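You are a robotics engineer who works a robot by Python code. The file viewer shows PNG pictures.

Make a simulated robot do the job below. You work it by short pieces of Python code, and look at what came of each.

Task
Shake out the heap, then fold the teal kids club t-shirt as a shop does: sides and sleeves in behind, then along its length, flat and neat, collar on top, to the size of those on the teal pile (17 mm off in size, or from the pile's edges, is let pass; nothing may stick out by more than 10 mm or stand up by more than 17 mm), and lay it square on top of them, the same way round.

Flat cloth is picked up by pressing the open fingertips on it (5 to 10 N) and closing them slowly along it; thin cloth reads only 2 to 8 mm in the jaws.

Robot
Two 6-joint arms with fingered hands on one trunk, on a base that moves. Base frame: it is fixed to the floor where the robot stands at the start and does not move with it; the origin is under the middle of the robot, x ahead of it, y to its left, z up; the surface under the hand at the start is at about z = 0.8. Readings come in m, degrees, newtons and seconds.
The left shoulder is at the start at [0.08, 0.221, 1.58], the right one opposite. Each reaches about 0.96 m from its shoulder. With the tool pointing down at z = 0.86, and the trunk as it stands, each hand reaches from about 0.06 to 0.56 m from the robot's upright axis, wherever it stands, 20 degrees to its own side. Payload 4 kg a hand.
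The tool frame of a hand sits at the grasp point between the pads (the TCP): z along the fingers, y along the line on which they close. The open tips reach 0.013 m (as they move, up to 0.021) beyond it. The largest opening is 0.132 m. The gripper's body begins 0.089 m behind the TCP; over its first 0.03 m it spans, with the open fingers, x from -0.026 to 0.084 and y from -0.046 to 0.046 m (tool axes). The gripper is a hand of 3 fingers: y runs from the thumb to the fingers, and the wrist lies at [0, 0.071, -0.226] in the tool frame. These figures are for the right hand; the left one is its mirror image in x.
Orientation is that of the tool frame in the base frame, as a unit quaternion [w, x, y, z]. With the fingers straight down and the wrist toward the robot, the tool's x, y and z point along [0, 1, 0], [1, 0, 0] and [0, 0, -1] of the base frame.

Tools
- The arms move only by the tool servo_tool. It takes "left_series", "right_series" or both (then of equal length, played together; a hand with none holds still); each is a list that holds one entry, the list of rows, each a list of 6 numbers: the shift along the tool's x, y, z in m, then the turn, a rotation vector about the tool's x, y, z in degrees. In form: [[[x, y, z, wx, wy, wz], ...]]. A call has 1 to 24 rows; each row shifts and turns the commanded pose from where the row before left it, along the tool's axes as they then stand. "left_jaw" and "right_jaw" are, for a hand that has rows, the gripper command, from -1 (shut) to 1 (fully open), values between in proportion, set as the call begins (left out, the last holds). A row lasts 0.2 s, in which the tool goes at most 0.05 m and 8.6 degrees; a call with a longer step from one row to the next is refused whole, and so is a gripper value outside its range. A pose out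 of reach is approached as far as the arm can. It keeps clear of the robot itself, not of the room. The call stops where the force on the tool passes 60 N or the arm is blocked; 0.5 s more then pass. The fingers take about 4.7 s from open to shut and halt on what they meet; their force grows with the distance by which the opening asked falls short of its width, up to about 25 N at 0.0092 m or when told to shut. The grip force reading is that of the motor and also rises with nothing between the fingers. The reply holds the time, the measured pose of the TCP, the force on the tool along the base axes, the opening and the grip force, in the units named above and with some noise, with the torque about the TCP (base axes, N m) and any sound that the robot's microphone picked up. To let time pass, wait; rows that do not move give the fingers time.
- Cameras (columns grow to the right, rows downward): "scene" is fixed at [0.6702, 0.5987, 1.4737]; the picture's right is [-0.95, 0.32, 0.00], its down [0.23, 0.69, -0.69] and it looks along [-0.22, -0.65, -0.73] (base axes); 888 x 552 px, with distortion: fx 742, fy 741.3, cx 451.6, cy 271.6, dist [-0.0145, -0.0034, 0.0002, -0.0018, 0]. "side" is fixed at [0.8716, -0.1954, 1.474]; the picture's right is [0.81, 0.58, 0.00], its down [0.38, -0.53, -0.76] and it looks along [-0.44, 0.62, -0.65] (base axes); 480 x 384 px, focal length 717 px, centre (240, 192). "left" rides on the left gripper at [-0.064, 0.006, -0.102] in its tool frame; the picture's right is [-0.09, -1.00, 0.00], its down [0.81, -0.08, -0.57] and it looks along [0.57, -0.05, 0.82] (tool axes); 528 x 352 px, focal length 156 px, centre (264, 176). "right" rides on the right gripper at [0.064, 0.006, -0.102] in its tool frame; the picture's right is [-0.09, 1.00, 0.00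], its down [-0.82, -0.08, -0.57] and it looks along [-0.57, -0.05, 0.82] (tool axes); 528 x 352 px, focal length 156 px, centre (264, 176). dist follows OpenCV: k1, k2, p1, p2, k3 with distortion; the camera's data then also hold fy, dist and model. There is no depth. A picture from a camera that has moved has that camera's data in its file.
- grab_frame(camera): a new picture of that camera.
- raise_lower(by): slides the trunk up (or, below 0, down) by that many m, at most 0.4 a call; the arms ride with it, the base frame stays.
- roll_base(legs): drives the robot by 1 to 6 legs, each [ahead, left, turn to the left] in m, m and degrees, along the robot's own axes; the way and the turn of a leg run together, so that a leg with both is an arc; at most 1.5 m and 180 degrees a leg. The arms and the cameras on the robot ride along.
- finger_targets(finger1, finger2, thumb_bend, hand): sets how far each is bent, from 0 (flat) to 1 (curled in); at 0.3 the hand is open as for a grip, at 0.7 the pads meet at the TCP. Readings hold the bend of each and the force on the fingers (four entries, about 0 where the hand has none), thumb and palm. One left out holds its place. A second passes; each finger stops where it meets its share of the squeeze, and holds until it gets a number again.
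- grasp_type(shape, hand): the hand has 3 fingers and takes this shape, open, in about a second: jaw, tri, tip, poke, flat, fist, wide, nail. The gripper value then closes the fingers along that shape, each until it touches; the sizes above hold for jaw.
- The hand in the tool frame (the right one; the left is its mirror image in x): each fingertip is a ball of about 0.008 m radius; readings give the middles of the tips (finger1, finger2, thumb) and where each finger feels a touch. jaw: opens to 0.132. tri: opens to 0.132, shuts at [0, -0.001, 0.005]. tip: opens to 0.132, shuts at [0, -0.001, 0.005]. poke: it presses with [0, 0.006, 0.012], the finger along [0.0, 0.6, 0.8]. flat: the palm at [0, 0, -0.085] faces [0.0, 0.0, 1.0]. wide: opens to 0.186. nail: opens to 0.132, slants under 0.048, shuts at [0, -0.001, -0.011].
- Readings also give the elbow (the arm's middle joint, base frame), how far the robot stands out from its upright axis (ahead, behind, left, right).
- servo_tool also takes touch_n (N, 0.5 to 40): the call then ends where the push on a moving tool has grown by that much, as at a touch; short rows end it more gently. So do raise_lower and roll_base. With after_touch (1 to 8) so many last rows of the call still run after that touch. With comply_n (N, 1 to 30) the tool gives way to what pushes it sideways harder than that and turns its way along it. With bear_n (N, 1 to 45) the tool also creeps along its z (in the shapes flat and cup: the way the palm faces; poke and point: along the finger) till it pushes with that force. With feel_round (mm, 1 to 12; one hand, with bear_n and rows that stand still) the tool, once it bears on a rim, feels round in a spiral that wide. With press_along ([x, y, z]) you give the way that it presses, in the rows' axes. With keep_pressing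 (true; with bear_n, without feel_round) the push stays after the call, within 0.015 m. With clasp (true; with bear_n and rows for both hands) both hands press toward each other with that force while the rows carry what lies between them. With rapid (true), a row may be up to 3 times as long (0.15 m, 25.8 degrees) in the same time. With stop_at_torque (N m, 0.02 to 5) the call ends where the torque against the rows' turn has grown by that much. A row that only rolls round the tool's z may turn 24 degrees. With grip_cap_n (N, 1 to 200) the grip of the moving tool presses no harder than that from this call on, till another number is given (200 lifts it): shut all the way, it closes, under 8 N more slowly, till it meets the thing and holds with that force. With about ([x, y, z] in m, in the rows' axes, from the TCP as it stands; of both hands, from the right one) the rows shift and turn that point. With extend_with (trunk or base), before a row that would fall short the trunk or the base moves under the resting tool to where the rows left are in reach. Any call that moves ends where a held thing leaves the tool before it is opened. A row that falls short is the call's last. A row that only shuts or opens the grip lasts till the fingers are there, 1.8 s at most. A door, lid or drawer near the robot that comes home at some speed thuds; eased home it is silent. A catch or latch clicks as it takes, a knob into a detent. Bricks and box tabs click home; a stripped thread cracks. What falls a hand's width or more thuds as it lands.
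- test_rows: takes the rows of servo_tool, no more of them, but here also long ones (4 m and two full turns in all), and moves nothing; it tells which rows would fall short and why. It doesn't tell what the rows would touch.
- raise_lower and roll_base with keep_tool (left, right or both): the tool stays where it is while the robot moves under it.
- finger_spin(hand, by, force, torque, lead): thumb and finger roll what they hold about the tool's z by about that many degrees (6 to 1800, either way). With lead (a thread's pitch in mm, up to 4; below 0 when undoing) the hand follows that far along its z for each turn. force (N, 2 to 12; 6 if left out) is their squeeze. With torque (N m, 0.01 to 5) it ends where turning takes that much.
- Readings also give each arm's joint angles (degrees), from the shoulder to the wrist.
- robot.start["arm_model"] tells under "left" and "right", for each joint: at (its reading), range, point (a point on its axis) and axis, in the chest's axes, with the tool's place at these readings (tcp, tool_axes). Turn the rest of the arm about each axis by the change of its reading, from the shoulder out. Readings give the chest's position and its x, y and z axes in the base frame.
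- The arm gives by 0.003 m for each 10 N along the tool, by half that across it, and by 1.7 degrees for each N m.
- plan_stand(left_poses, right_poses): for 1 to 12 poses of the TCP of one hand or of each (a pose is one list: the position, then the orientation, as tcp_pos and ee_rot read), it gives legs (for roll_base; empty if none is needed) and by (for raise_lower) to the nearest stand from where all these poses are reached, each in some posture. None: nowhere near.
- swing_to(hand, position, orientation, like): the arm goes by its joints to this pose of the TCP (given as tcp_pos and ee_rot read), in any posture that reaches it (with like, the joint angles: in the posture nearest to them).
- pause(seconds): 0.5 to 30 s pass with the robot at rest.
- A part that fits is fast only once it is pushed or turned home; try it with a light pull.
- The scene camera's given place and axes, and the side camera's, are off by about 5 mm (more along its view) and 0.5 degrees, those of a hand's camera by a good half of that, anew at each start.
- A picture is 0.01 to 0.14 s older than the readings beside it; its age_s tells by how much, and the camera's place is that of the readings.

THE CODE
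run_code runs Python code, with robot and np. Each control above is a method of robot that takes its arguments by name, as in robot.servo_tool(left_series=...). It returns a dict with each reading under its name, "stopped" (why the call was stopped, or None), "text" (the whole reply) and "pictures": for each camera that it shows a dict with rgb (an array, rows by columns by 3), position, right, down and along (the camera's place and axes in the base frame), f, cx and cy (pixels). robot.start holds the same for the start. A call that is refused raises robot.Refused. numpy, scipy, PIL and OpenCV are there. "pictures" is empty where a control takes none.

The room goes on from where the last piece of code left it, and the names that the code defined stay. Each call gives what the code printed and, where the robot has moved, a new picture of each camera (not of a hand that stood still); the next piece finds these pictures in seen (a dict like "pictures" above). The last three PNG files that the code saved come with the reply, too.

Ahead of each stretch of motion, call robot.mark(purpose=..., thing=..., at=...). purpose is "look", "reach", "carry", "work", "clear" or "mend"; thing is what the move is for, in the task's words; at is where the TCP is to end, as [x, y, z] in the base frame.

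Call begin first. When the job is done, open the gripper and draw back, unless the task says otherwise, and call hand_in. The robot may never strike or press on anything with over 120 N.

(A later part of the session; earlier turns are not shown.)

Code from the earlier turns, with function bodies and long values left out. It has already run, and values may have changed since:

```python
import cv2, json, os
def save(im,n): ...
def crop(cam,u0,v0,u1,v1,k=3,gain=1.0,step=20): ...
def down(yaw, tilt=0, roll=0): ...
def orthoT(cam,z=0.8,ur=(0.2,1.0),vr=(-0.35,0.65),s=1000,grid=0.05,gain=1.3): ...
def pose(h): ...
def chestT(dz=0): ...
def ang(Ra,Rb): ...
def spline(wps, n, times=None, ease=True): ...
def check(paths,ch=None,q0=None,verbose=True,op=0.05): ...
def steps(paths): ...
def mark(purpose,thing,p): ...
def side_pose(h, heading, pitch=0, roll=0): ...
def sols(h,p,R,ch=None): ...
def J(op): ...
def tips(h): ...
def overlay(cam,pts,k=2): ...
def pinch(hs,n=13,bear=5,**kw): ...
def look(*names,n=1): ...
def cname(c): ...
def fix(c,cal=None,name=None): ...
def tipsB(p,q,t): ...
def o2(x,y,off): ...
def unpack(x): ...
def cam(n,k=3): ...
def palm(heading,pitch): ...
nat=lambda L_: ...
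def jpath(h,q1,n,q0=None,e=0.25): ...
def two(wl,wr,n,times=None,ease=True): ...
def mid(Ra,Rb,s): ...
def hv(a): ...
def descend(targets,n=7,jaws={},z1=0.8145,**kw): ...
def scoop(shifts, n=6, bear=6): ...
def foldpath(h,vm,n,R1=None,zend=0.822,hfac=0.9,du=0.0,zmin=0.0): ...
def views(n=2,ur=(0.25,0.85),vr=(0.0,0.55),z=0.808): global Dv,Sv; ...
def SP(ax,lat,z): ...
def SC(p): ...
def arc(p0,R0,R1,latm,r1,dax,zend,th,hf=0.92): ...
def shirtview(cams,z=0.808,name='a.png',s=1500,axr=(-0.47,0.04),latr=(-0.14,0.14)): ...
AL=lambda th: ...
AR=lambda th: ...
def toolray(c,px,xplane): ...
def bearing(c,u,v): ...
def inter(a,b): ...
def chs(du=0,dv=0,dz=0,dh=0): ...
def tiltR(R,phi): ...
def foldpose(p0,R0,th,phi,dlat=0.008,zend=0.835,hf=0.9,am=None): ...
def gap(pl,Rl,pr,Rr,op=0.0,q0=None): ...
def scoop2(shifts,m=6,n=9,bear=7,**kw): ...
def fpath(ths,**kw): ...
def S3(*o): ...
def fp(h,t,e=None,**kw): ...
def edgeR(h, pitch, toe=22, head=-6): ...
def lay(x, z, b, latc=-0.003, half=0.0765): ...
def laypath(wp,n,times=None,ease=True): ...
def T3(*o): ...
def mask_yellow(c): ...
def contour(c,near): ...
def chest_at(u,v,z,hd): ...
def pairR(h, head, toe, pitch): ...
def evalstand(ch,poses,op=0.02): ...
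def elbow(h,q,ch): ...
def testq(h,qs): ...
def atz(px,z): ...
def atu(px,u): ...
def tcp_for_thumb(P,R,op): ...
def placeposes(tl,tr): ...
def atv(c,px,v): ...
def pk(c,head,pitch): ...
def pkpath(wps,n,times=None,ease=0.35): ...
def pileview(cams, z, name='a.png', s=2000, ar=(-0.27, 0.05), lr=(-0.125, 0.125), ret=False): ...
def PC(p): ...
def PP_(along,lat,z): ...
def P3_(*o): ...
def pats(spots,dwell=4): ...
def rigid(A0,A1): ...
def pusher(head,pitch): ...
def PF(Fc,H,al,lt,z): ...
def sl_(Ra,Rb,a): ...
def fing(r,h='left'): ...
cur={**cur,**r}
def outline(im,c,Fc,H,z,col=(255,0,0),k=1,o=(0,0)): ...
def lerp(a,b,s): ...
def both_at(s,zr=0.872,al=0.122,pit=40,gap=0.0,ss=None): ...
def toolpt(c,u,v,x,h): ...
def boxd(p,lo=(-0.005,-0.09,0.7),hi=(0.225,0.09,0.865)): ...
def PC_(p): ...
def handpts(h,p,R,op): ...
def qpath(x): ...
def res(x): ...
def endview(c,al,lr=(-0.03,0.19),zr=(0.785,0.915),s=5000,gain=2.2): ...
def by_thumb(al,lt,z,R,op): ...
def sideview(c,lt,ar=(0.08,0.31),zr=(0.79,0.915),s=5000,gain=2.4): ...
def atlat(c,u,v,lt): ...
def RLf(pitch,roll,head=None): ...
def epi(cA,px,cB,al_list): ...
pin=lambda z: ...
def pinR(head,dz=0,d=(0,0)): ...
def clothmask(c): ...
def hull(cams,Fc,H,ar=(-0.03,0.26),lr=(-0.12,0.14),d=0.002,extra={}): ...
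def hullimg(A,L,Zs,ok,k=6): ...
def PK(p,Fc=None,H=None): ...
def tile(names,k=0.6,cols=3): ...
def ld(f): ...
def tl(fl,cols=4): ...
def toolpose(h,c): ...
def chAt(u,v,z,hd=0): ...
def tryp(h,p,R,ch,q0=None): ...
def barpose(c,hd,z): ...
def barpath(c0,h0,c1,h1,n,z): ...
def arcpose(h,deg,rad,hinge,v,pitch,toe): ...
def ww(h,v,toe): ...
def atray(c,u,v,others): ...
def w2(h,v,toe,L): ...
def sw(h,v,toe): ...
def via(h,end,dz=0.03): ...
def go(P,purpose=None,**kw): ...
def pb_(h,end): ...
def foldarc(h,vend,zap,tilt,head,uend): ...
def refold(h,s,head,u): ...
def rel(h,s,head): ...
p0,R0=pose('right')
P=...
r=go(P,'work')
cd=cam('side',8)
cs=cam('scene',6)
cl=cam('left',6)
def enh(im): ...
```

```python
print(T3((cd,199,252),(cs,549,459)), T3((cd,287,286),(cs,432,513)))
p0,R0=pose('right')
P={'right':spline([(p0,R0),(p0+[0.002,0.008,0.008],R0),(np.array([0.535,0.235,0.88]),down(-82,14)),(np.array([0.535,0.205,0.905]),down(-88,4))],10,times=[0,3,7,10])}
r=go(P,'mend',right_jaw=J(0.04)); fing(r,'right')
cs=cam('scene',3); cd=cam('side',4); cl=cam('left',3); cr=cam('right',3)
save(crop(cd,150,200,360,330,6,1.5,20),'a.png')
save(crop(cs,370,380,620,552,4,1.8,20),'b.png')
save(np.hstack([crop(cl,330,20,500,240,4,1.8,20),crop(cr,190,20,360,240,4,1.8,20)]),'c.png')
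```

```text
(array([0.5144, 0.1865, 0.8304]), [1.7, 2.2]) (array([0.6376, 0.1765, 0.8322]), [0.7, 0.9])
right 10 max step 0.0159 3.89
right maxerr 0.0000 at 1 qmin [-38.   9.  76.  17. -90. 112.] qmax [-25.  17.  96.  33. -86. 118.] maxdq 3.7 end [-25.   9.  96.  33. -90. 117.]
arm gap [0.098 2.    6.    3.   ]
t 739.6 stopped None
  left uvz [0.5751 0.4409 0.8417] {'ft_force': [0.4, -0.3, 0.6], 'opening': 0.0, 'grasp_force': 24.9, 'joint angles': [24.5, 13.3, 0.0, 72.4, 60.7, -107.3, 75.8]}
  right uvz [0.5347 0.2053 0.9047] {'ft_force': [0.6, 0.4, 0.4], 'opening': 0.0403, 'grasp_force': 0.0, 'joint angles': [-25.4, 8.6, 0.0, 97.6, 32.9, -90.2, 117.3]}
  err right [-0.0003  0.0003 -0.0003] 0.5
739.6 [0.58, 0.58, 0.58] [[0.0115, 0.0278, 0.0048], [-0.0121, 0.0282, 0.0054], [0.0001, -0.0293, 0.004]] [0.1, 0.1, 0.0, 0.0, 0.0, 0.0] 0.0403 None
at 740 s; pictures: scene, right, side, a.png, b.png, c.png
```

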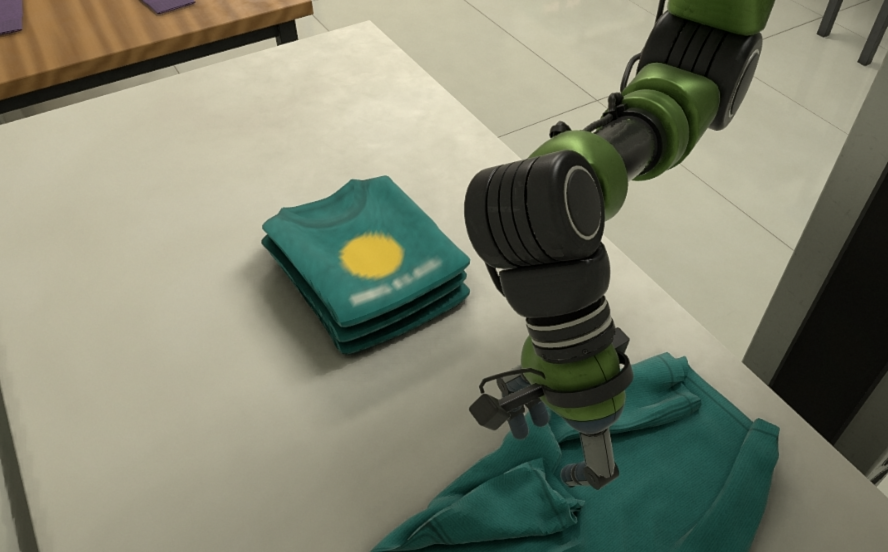

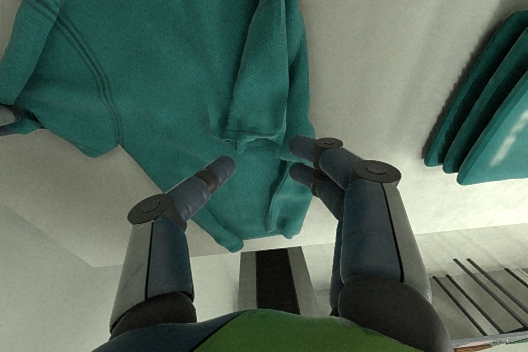

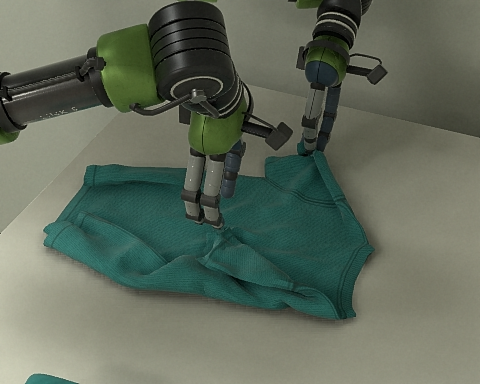

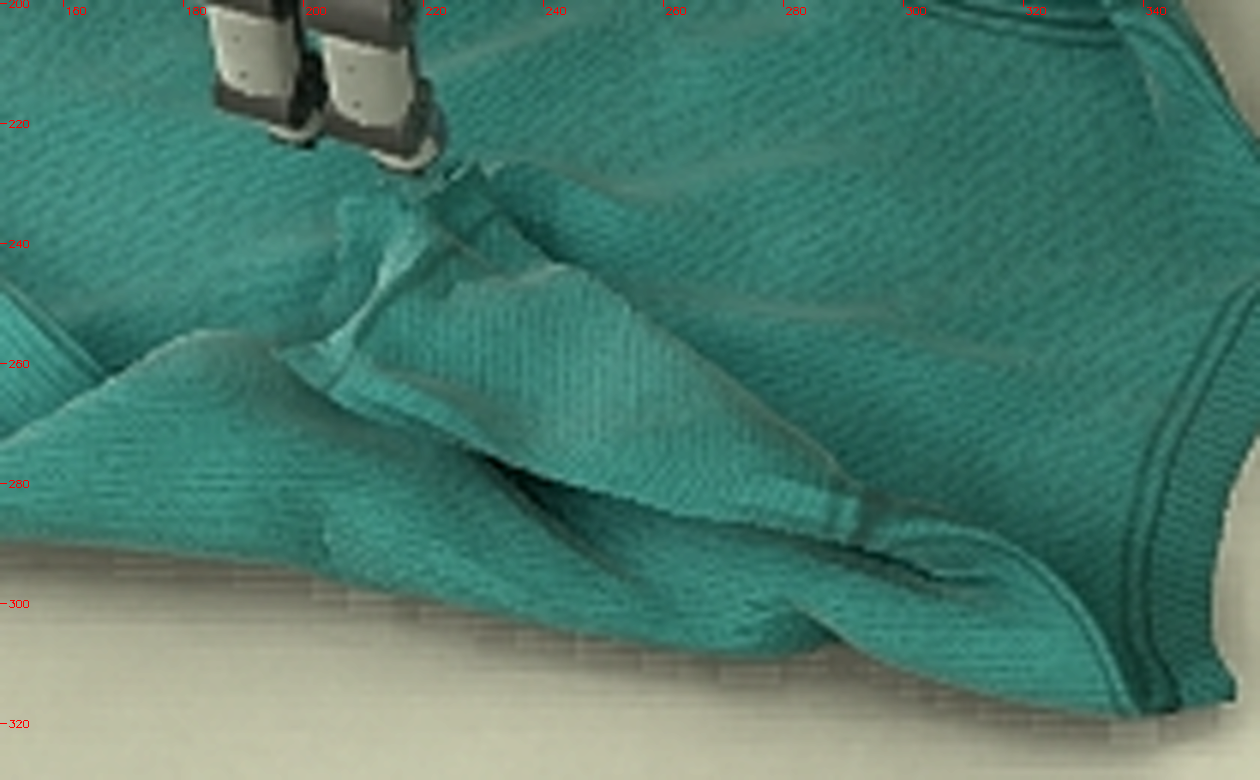

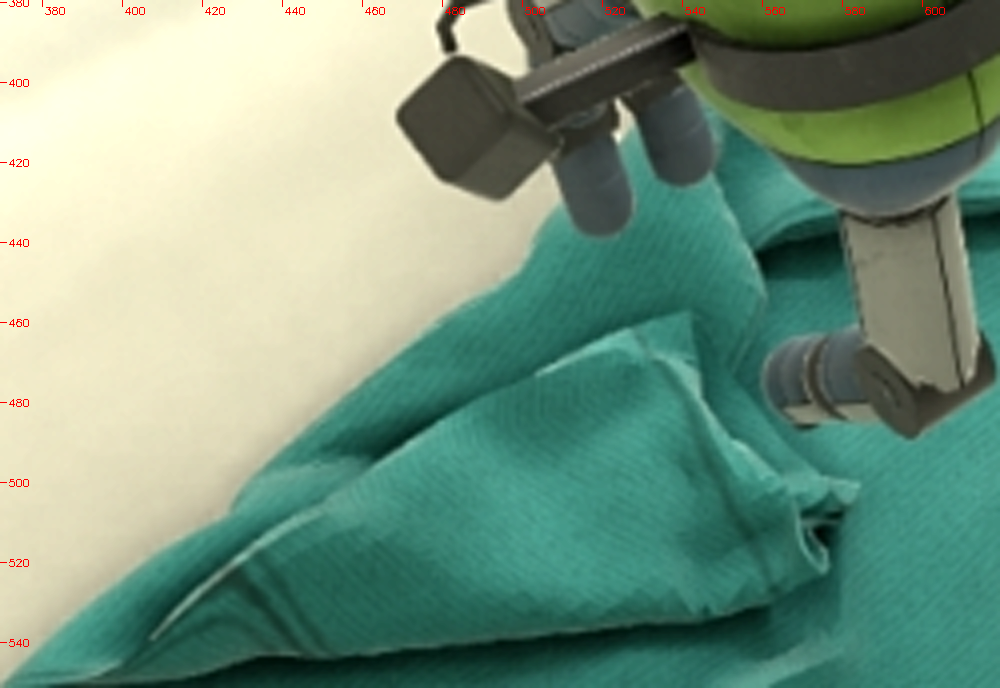

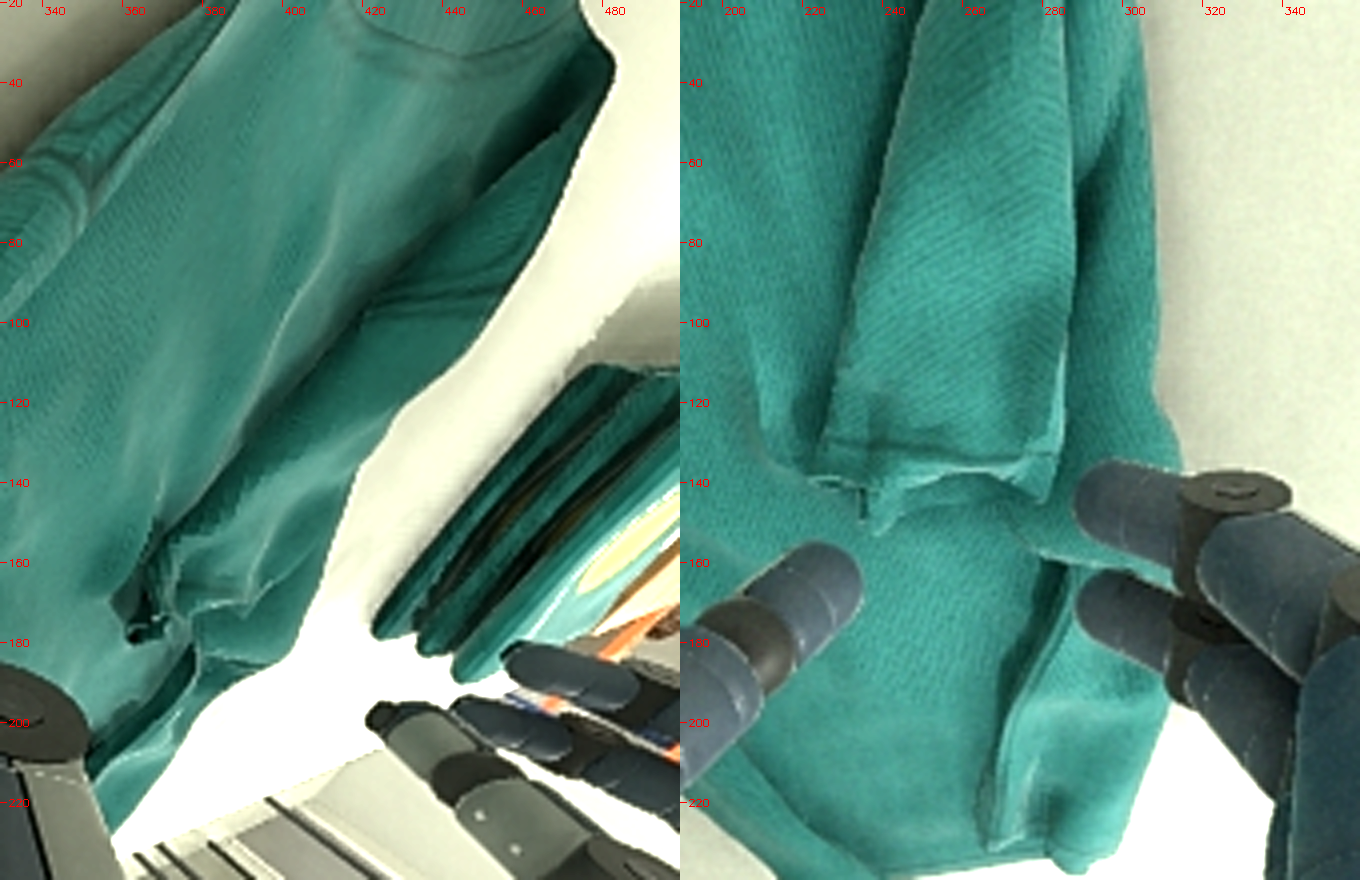

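```python
print('C',T3((cs,542,457.5),(cd,194.5,258),(cr,281.5,144.5),(cl,391,170)))
print('stitch',T3((cs,528,461),(cd,204,265),(cr,284.5,133)))
print('low1',T3((cs,584,500),(cd,207,232),(cr,238,153),(cl,364,179)))
print('ridge end',T3((cs,576,521),(cd,229,227),(cr,222,139)))
print('flap fold',T3((cs,560,455),(cd,186,255),(cr,277,157)))
print('S',T3((cs,428,520),(cd,290,290)))
cs_=cs; cd_=cd
save(np.hstack([orthoT(cs,0.815,(0.42,0.74),(0.08,0.32),2800,0.02,1.7),orthoT(cd,0.815,(0.42,0.74),(0.08,0.32),2800,0.02,1.5)]),'c.png')
```

```text
C (array([0.5159, 0.1775, 0.8234]), [2.0, 2.4, 1.9, 3.6])
stitch (array([0.5287, 0.1737, 0.8238]), [1.0, 0.5, 0.9])
low1 (array([0.5053, 0.2331, 0.8173]), [1.4, 1.0, 0.8, 2.1])
ridge end (array([0.528 , 0.2482, 0.8251]), [1.9, 1.4, 0.2])
flap fold (array([0.4971, 0.1831, 0.8208]), [1.4, 1.9, 1.6])
S (array([0.642 , 0.1776, 0.8255]), [0.1, 0.1])
at 740 s; pictures: c.png
```

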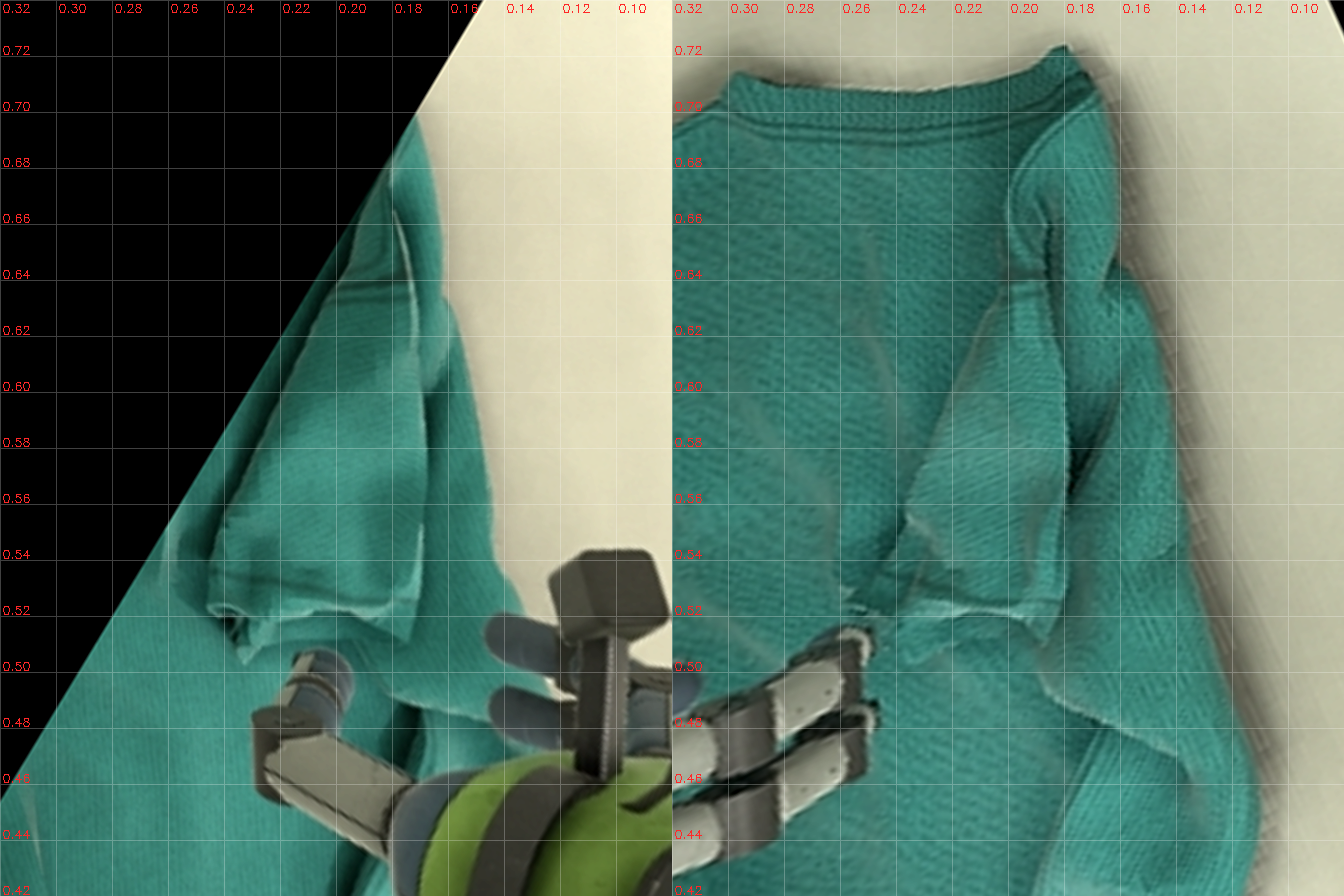

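```python
Rp=down(-90,0); p0,R0=pose('right')
a=np.array([0.533,0.187,0.8285]); b=np.array([0.533,0.176,0.8275])
P={'right':spline([(p0,R0),(a+[0,0,0.025],Rp),(a,Rp)],7)}
r=go(P,'reach',right_jaw=J(0.03)); fing(r,'right')
cs=cam('scene',2); cd=cam('side',2); cr=cam('right',2)
save(crop(cd,150,200,300,310,7,1.5,20),'a.png')
save(crop(cs,440,400,640,552,5,1.8,20),'b.png')
save(crop(cr,170,60,380,240,5,1.8,20),'c.png')
```

```text
right 7 max step 0.0149 1.25
right maxerr 0.0000 at 4 qmin [-25.   6.  87.  34. -89. 108.] qmax [-21.   9.  96.  38. -79. 116.] maxdq 2.2 end [-21.   6.  87.  38. -79. 108.]
arm gap [0.161 0.    6.    6.   ]
t 741.5 stopped None
  left uvz [0.575  0.4407 0.8418] {'ft_force': [0.2, -0.4, 0.3], 'opening': 0.0, 'grasp_force': 25.4, 'joint angles': [24.5, 13.3, 0.0, 72.4, 60.7, -107.3, 75.8]}
  right uvz [0.5328 0.1863 0.8283] {'ft_force': [1.3, 0.4, 1.0], 'opening': 0.0302, 'grasp_force': 0.0, 'joint angles': [-21.4, 5.6, 0.0, 88.0, 37.5, -79.5, 108.8]}
  err right [-0.0002 -0.0007 -0.0002] 0.4
741.5 [0.61, 0.61, 0.61] [[0.0116, 0.0234, 0.0058], [-0.0122, 0.0223, 0.0045], [0.0004, -0.024, 0.0034]] [0.1, 0.1, 0.0, 0.1, 0.1, 0.0] 0.0302 None
at 741 s; pictures: scene, right, side, a.png, b.png, c.png
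```

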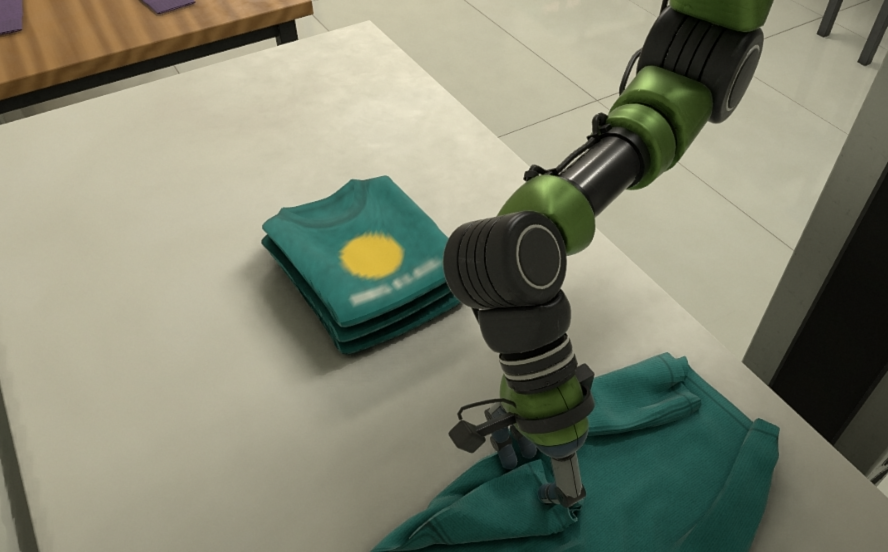

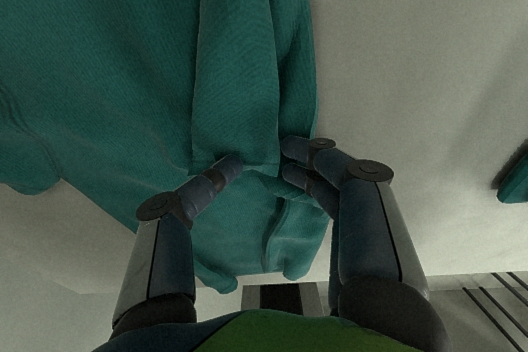

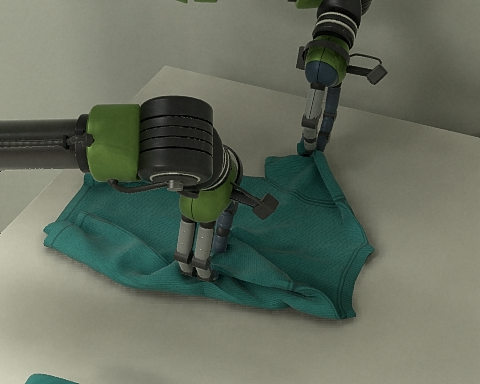

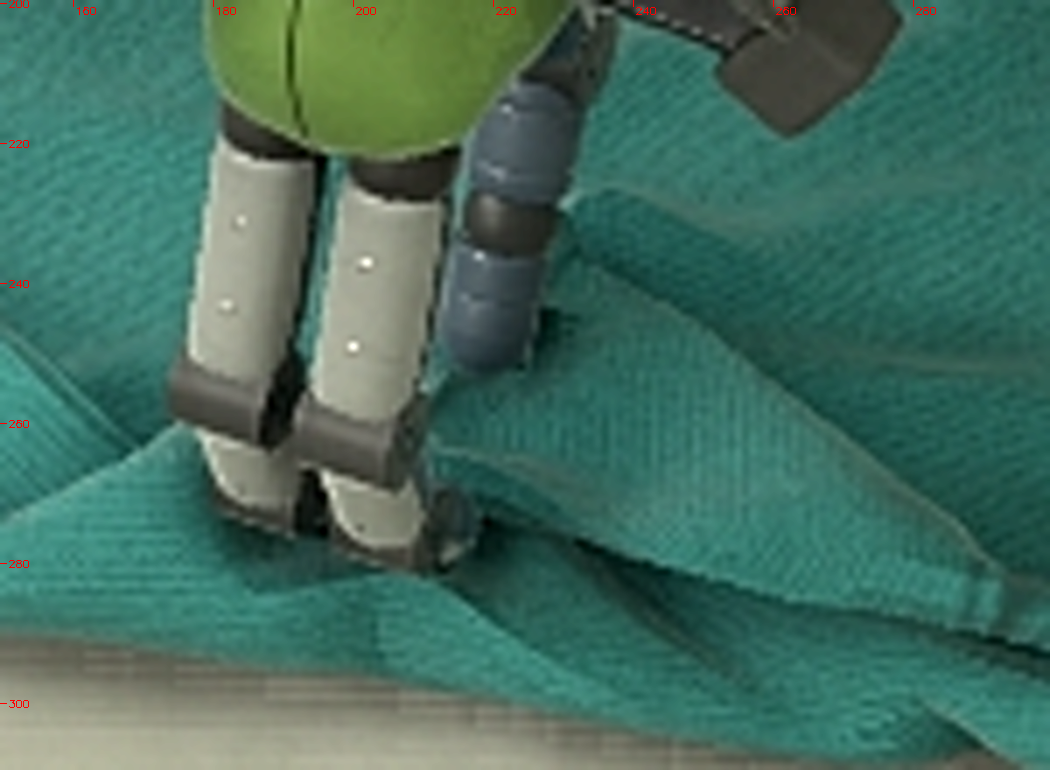

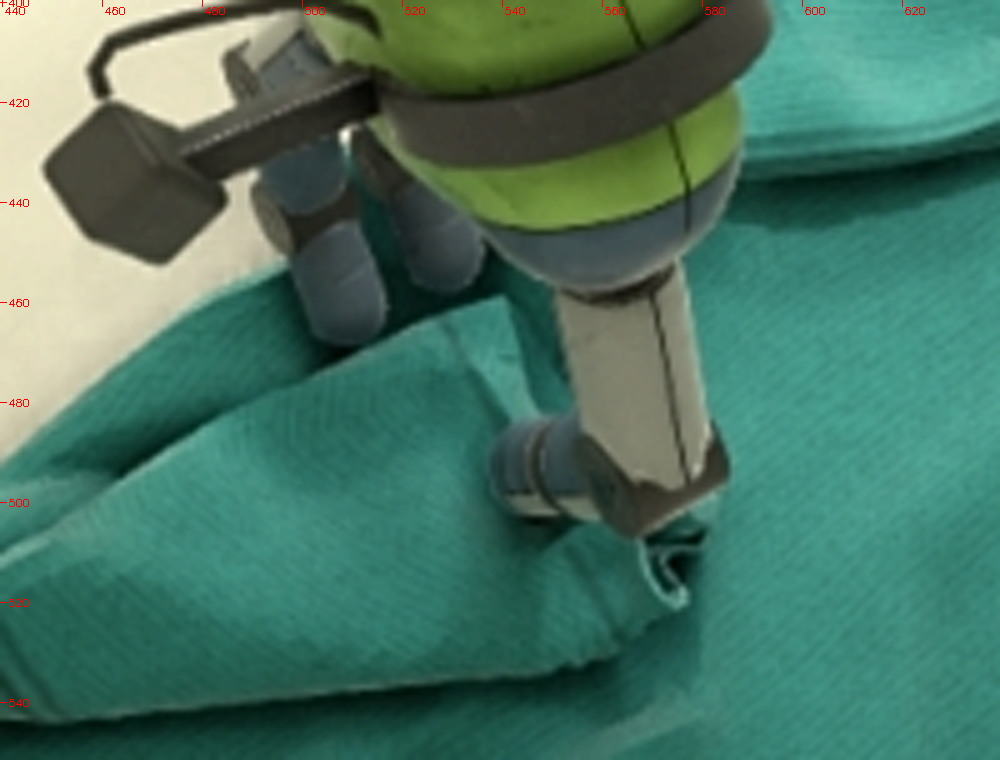

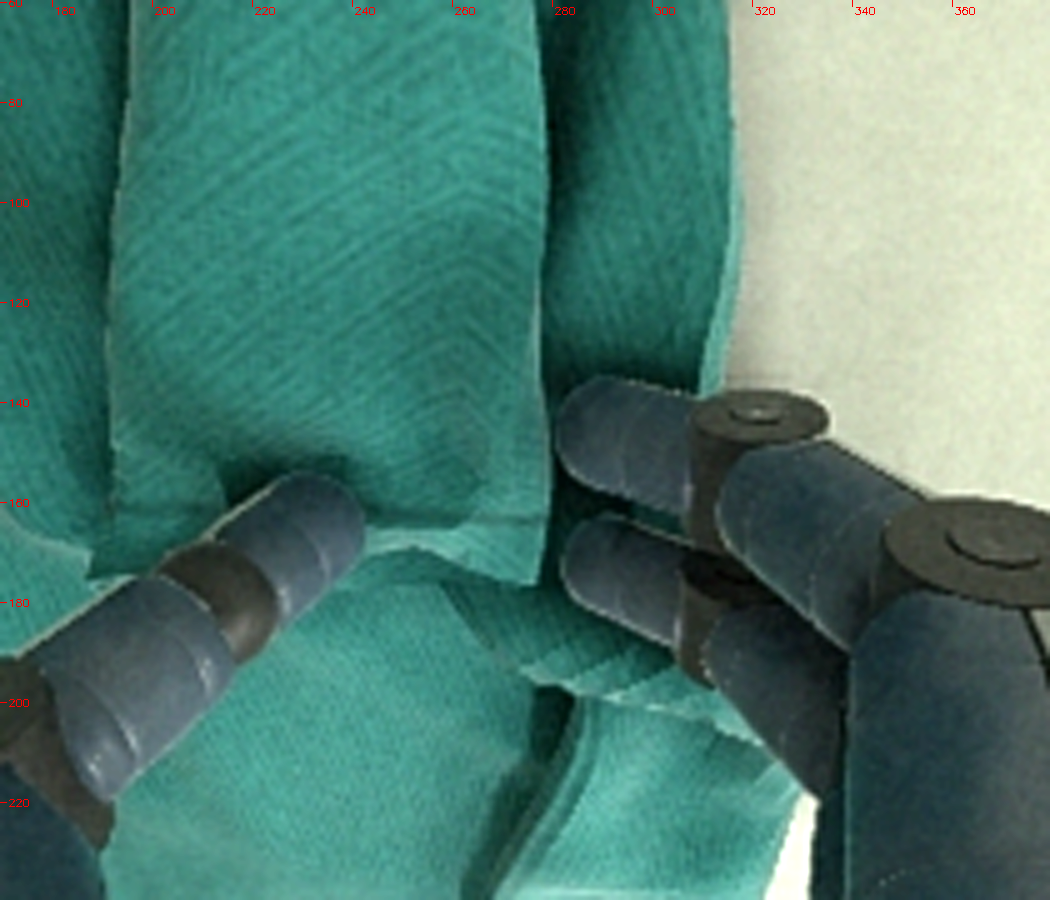

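```python
a=pose('right')[0]; b=np.array([0.534,0.180,0.8272])
P={'right':[(a+(b-a)*min(1,(i+1)/5),Rp) for i in range(8)]}
r=go(P,None,right_jaw=-1); fing(r,'right')
p0,R0=pose('right')
P={'right':spline([(p0,R0),(np.array([0.54,0.19,0.855]),Rp),(np.array([0.555,0.205,0.882]),down(-90,4))],7)}
r=go(P,'work'); fing(r,'right')
cs=cam('scene',2); cd=cam('side',3); cl=cam('left',3)
save(crop(cd,150,190,360,330,6,1.5,20),'a.png')
save(crop(cs,370,380,620,552,4,1.8,20),'b.png')
save(crop(cl,330,20,500,240,5,1.8,20),'c.png')
```

```text
right 8 max step 0.0013 0.42
right maxerr 0.0000 at 0 qmin [-21.   6.  87.  38. -80. 107.] qmax [-20.   6.  87.  38. -80. 108.] maxdq 1.0 end [-20.   6.  87.  38. -80. 107.]
arm gap [0.169 0.    6.    6.   ]
t 743.6 stopped None
  left uvz [0.5749 0.4408 0.8418] {'ft_force': [0.4, -0.4, 0.6], 'opening': 0.0, 'grasp_force': 24.7, 'joint angles': [24.5, 13.3, 0.0, 72.4, 60.7, -107.3, 75.8]}
  right uvz [0.5339 0.1797 0.8275] {'ft_force': [0.5, 0.3, 1.2], 'opening': 0.0, 'grasp_force': 25.0, 'joint angles': [-20.3, 5.3, 0.0, 88.1, 38.2, -80.1, 107.3]}
  err right [-0.0001 -0.0003  0.0003] 0.3
743.6 [0.71, 0.71, 0.7] [[0.0116, 0.005, 0.0058], [-0.0123, 0.0045, 0.0059], [0.0002, -0.0047, 0.0044]] [0.0, 0.1, 0.0, 0.0, 0.0, 0.0] 0.0 None
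right 7 max step 0.012 1.3
right maxerr 0.0000 at 4 qmin [-24.   6.  88.  33. -86. 108.] qmax [-20.  12.  90.  38. -81. 116.] maxdq 1.9 end [-24.  12.  90.  33. -86. 116.]
arm gap [0.151 6.    6.    6.   ]
t 745.7 stopped None
  left uvz [0.575  0.4408 0.8417] {'ft_force': [0.3, -0.3, 0.4], 'opening': 0.0, 'grasp_force': 24.9, 'joint angles': [24.5, 13.3, 0.0, 72.4, 60.7, -107.3, 75.8]}
  right uvz [0.5552 0.2056 0.8821] {'ft_force': [1.0, -0.1, -0.1], 'opening': 0.0, 'grasp_force': 25.2, 'joint angles': [-24.6, 11.0, 0.0, 90.9, 32.4, -86.0, 116.3]}
  err right [0.0002 0.0006 0.0001] 0.2
745.7 [0.71, 0.72, 0.7] [[0.0116, 0.005, 0.0058], [-0.0123, 0.0029, 0.0052], [0.0, -0.0042, 0.0039]] [0.1, 0.0, 0.1, 0.1, 0.0, 0.0] 0.0 None
at 746 s; pictures: scene, right, side, a.png, b.png, c.png
```

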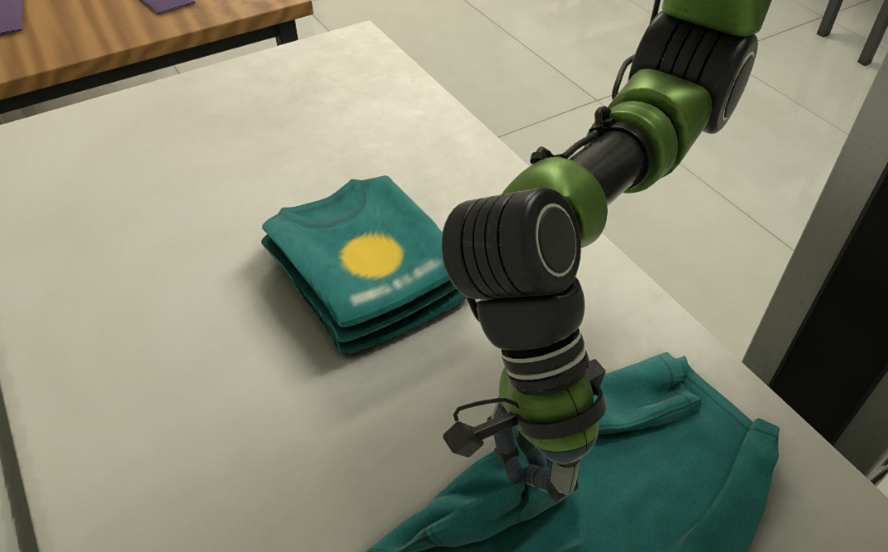

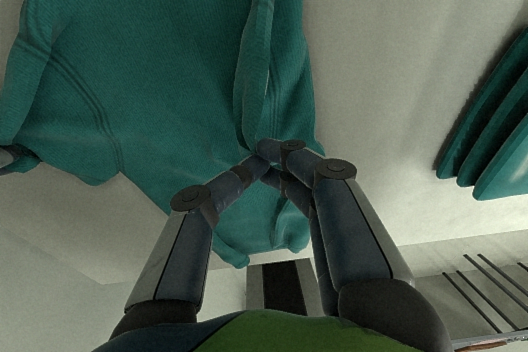

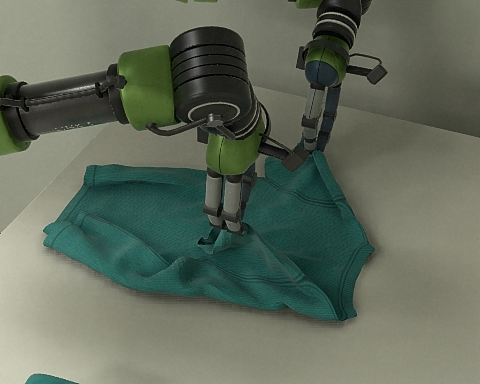

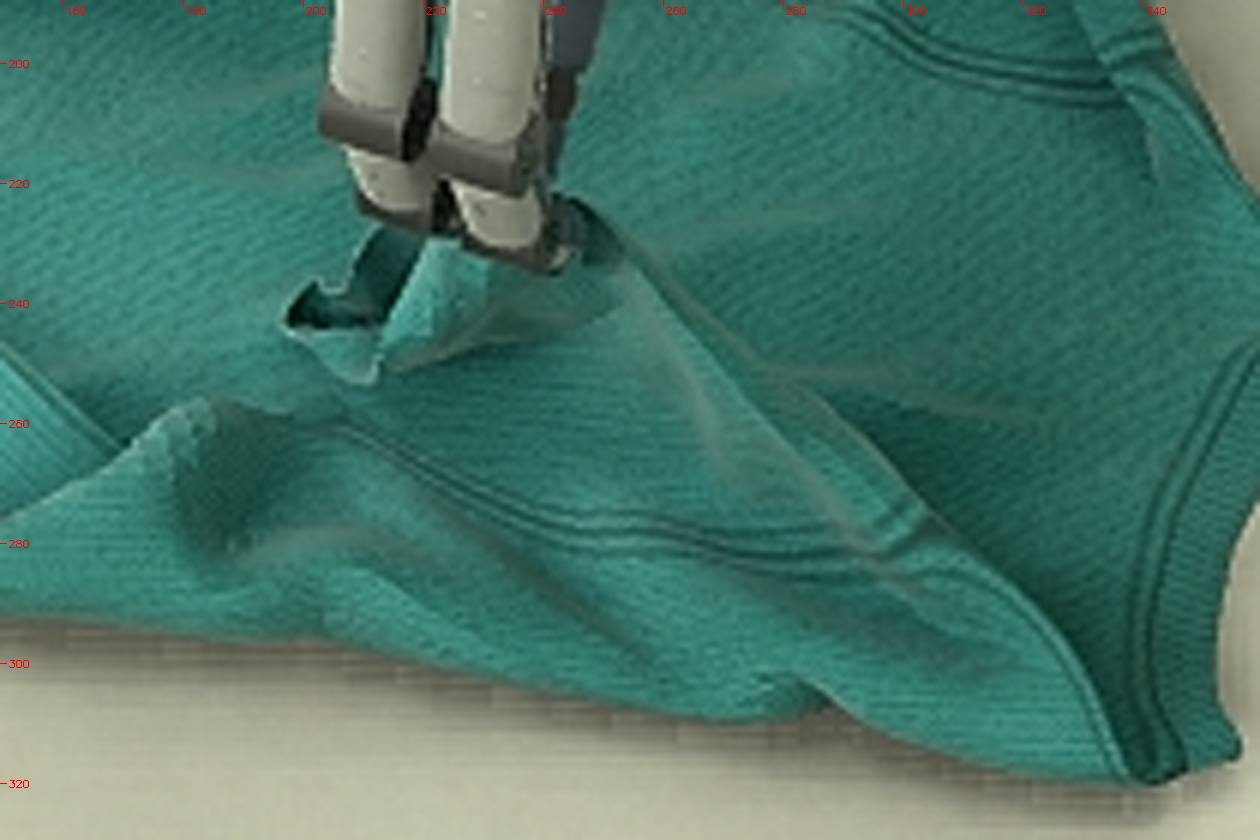

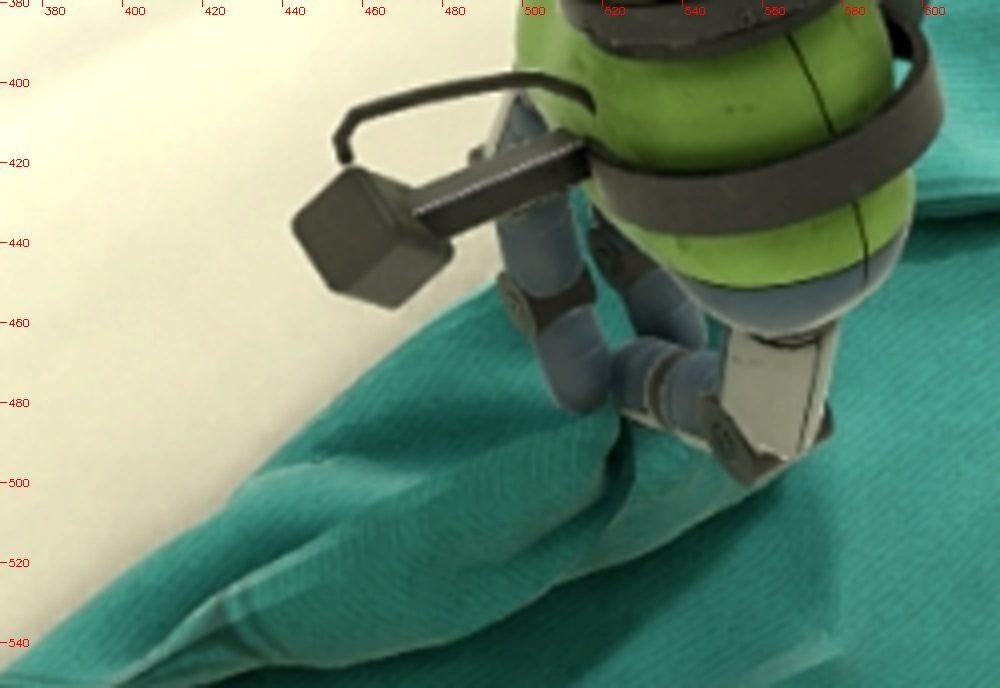

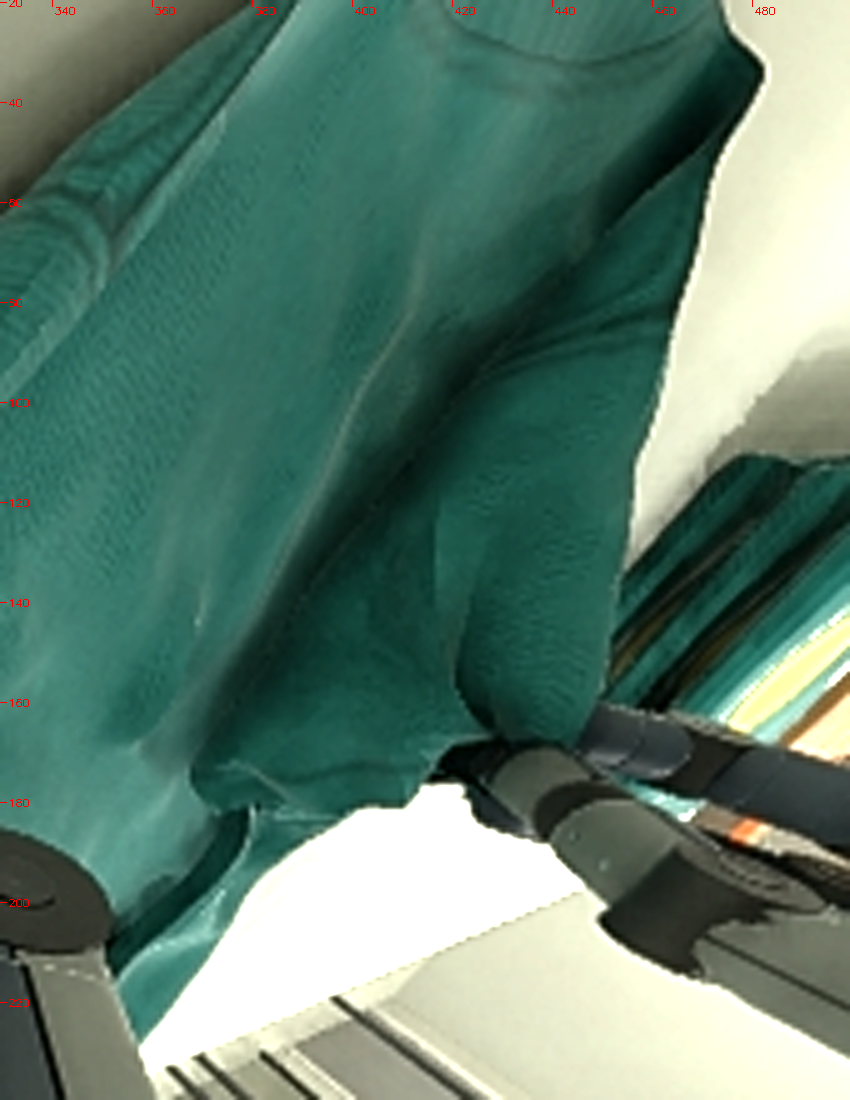

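```python
cs=cam('scene',5); cd=cam('side',6)
save(enh(crop(cs,600,335,790,480,6,1.8,10)),'a.png')
save(enh(crop(cd,30,150,180,290,7,1.6,10)),'b.png')
```

```text
at 746 s; pictures: a.png, b.png
```

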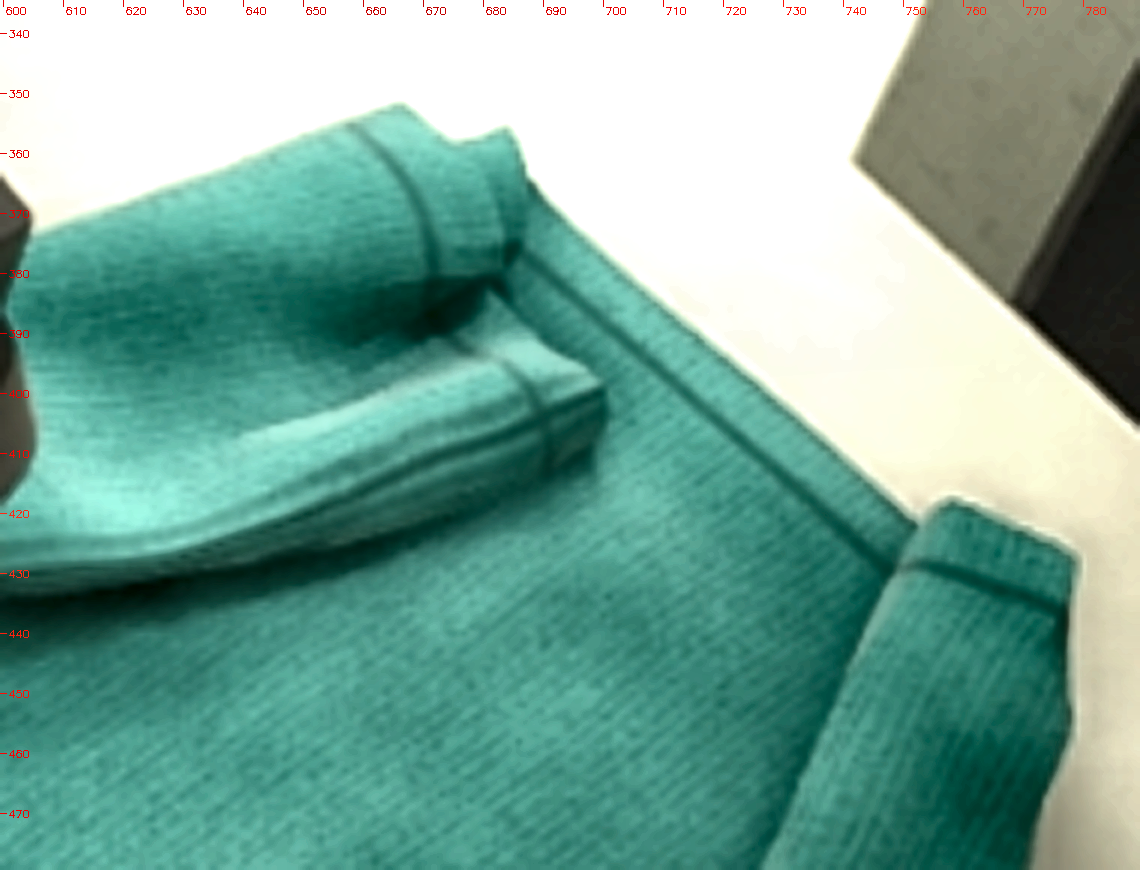

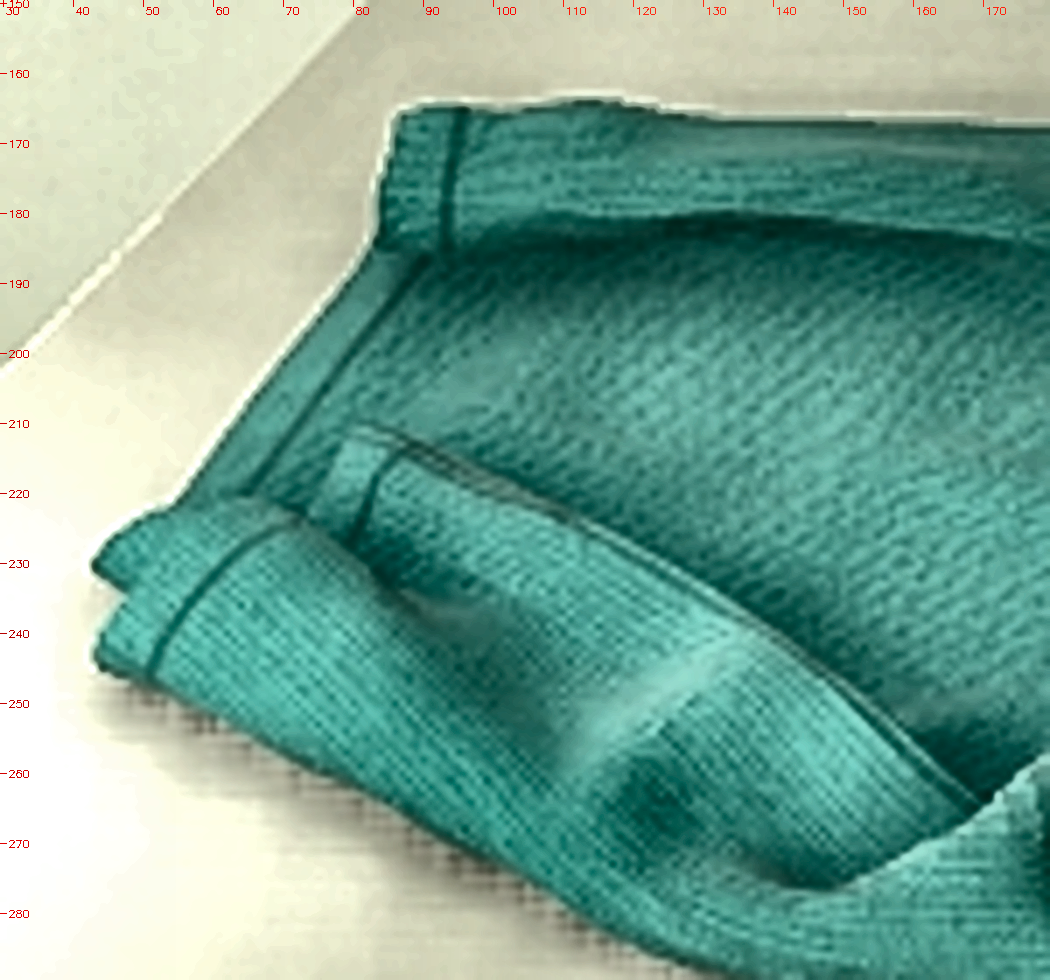

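```python
print('corner',T3((cs,700,399),(cd,80,210)),'stitch',T3((cs,690.5,404),(cd,88,213)))
print('roll',T3((cs,671,377),(cd,66,227)), T3((cs,666,352),(cd,43,243)),T3((cs,684,356),(cd,43,230)))
print('left hem',T3((cs,758,417),(cd,83,181)),T3((cs,779,428),(cd,86,165)))
print(cur['robot x, y, heading'],chestT())
for yaw,tilt in [(90,-5),(110,-5),(70,-5),(130,-5),(90,-20)]:
    print(yaw,tilt); check({'left':[(np.array([0.335,0.195,0.82]),down(yaw,tilt))]})
```

```text
corner (array([0.3263, 0.2048, 0.8146]), [0.4, 0.4]) stitch (array([0.3394, 0.2043, 0.8145]), [0.3, 0.3])
roll (array([0.3311, 0.1673, 0.8152]), [2.4, 1.9]) (array([0.3117, 0.1366, 0.8082]), [0.7, 0.6]) (array([0.3011, 0.1532, 0.8128]), [0.4, 0.4])
left hem (array([0.2974, 0.2547, 0.8203]), [1.8, 1.3]) (array([0.292 , 0.2769, 0.8292]), [0.9, 0.6])
[0.0246, 0.1915, 11.6] (array([0.06636487, 0.19006797, 1.4412    ]), array([[ 0.9998895 ,  0.0108464 ,  0.00234843],
       [-0.0108464 ,  0.9998895 ,  0.0009246 ],
       [-0.0024    , -0.0009    ,  1.        ]]))
90 -5
left maxerr 0.0000 at 0 qmin [-32. -23. 112.  40. -67. 114.] qmax [-32. -23. 112.  40. -67. 114.] maxdq 56.8 end [-32. -23. 112.  40. -67. 114.]
arm gap [0.098 0.    4.    3.   ]
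110 -5
left maxerr 0.0000 at 0 qmin [-38. -27. 114.  28. -51. 138.] qmax [-38. -27. 114.  28. -51. 138.] maxdq 62.7 end [-38. -27. 114.  28. -51. 138.]
arm gap [0.106 0.    2.    1.   ]
70 -5
left maxerr 0.0000 at 0 qmin [-30. -19. 109.  45. -83.  98.] qmax [-30. -19. 109.  45. -83.  98.] maxdq 54.1 end [-30. -19. 109.  45. -83.  98.]
arm gap [0.098 0.    2.    1.   ]
130 -5
left maxerr 0.0046 at 0 qmin [-45. -28. 115.   6. -42. 172.] qmax [-45. -28. 115.   6. -42. 172.] maxdq 96.2 end [-45. -28. 115.   6. -42. 172.]
arm gap [0.107 0.    2.    1.   ]
90 -20
left maxerr 0.0000 at 0 qmin [-20. -26. 109.  61. -69.  94.] qmax [-20. -26. 109.  61. -69.  94.] maxdq 44.0 end [-20. -26. 109.  61. -69.  94.]
arm gap [0.103 0.    4.    3.   ]
at 746 s; pictures: none, as the robot has not moved
```

```python
p0,R0=pose('left')
P={'left':spline([(p0,R0),(np.array([0.594,0.462,0.820]),down(88,-14))],4)}
r=go(P,'work')
p0,R0=pose('left'); RL=down(92,-5)
P={'left':spline([(p0,R0),(p0+[0,0.004,0.006],R0),(np.array([0.58,0.45,0.87]),down(89,-12)),(np.array([0.42,0.33,0.90]),down(90,-10)),(np.array([0.345,0.215,0.875]),RL),(np.array([0.342,0.198,0.848]),RL)],20,times=[0,3,6,12,17,20],ease=False)}
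r=go(P,'reach',left_jaw=J(0.022)); fing(r,'left')
cs=cam('scene',2); cd=cam('side',3); cl=cam('left',3)
save(crop(cd,0,100,480,384,2,1.5,20),'a.png')
save(crop(cs,600,335,790,480,5,1.8,10),'b.png')
save(crop(cl,170,60,380,240,5,1.8,20),'c.png')
```

```text
left 4 max step 0.0109 3.26
left maxerr 0.0000 at 2 qmin [  22.   15.   66.   50. -107.   71.] qmax [  24.   18.   70.   59. -105.   75.] maxdq 3.2 end [  22.   18.   66.   50. -105.   71.]
arm gap [0.157 0.    6.    6.   ]
t 747.4 stopped None
  left uvz [0.5942 0.4621 0.82  ] {'ft_force': [0.2, -0.7, 1.1], 'opening': 0.0, 'grasp_force': 24.8, 'joint angles': [22.0, 17.3, 0.0, 67.0, 50.5, -105.3, 71.0]}
  right uvz [0.5549 0.2057 0.8821] {'ft_force': [1.2, 0.1, -0.1], 'opening': 0.0, 'grasp_force': 24.8, 'joint angles': [-24.6, 10.9, 0.0, 90.9, 32.4, -86.1, 116.3]}
  err left [0.0002 0.0001 0.    ] 0.3
left 20 max step 0.0413 1.08
left maxerr 0.0000 at 7 qmin [ -31.  -25.   65.   39. -110.   70.] qmax [ 22.  18. 124.  53. -70. 118.] maxdq 8.3 end [-31. -23. 117.  39. -70. 118.]
arm gap [ 0.068 14.     4.     3.   ]
t 752.2 stopped None
  left uvz [0.3411 0.1975 0.8477] {'ft_force': [0.3, -0.6, 0.2], 'opening': 0.0224, 'grasp_force': 0.1, 'joint angles': [-31.9, -23.8, 0.0, 117.5, 38.4, -69.4, 118.4]}
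  right uvz [0.5549 0.2054 0.8821] {'ft_force': [1.0, -0.2, -0.1], 'opening': 0.0, 'grasp_force': 25.1, 'joint angles': [-24.6, 11.1, 0.0, 90.7, 32.5, -86.0, 116.2]}
  err left [-0.0009 -0.0005 -0.0003] 0.2
752.2 [0.63, 0.63, 0.63] [[-0.0125, 0.0183, 0.0051], [0.0113, 0.019, 0.0047], [-0.0002, -0.0196, 0.0035]] [0.0, 0.1, 0.0, 0.1, 0.1, 0.0] 0.0224 None
at 752 s; pictures: scene, left, side, a.png, b.png, c.png
```

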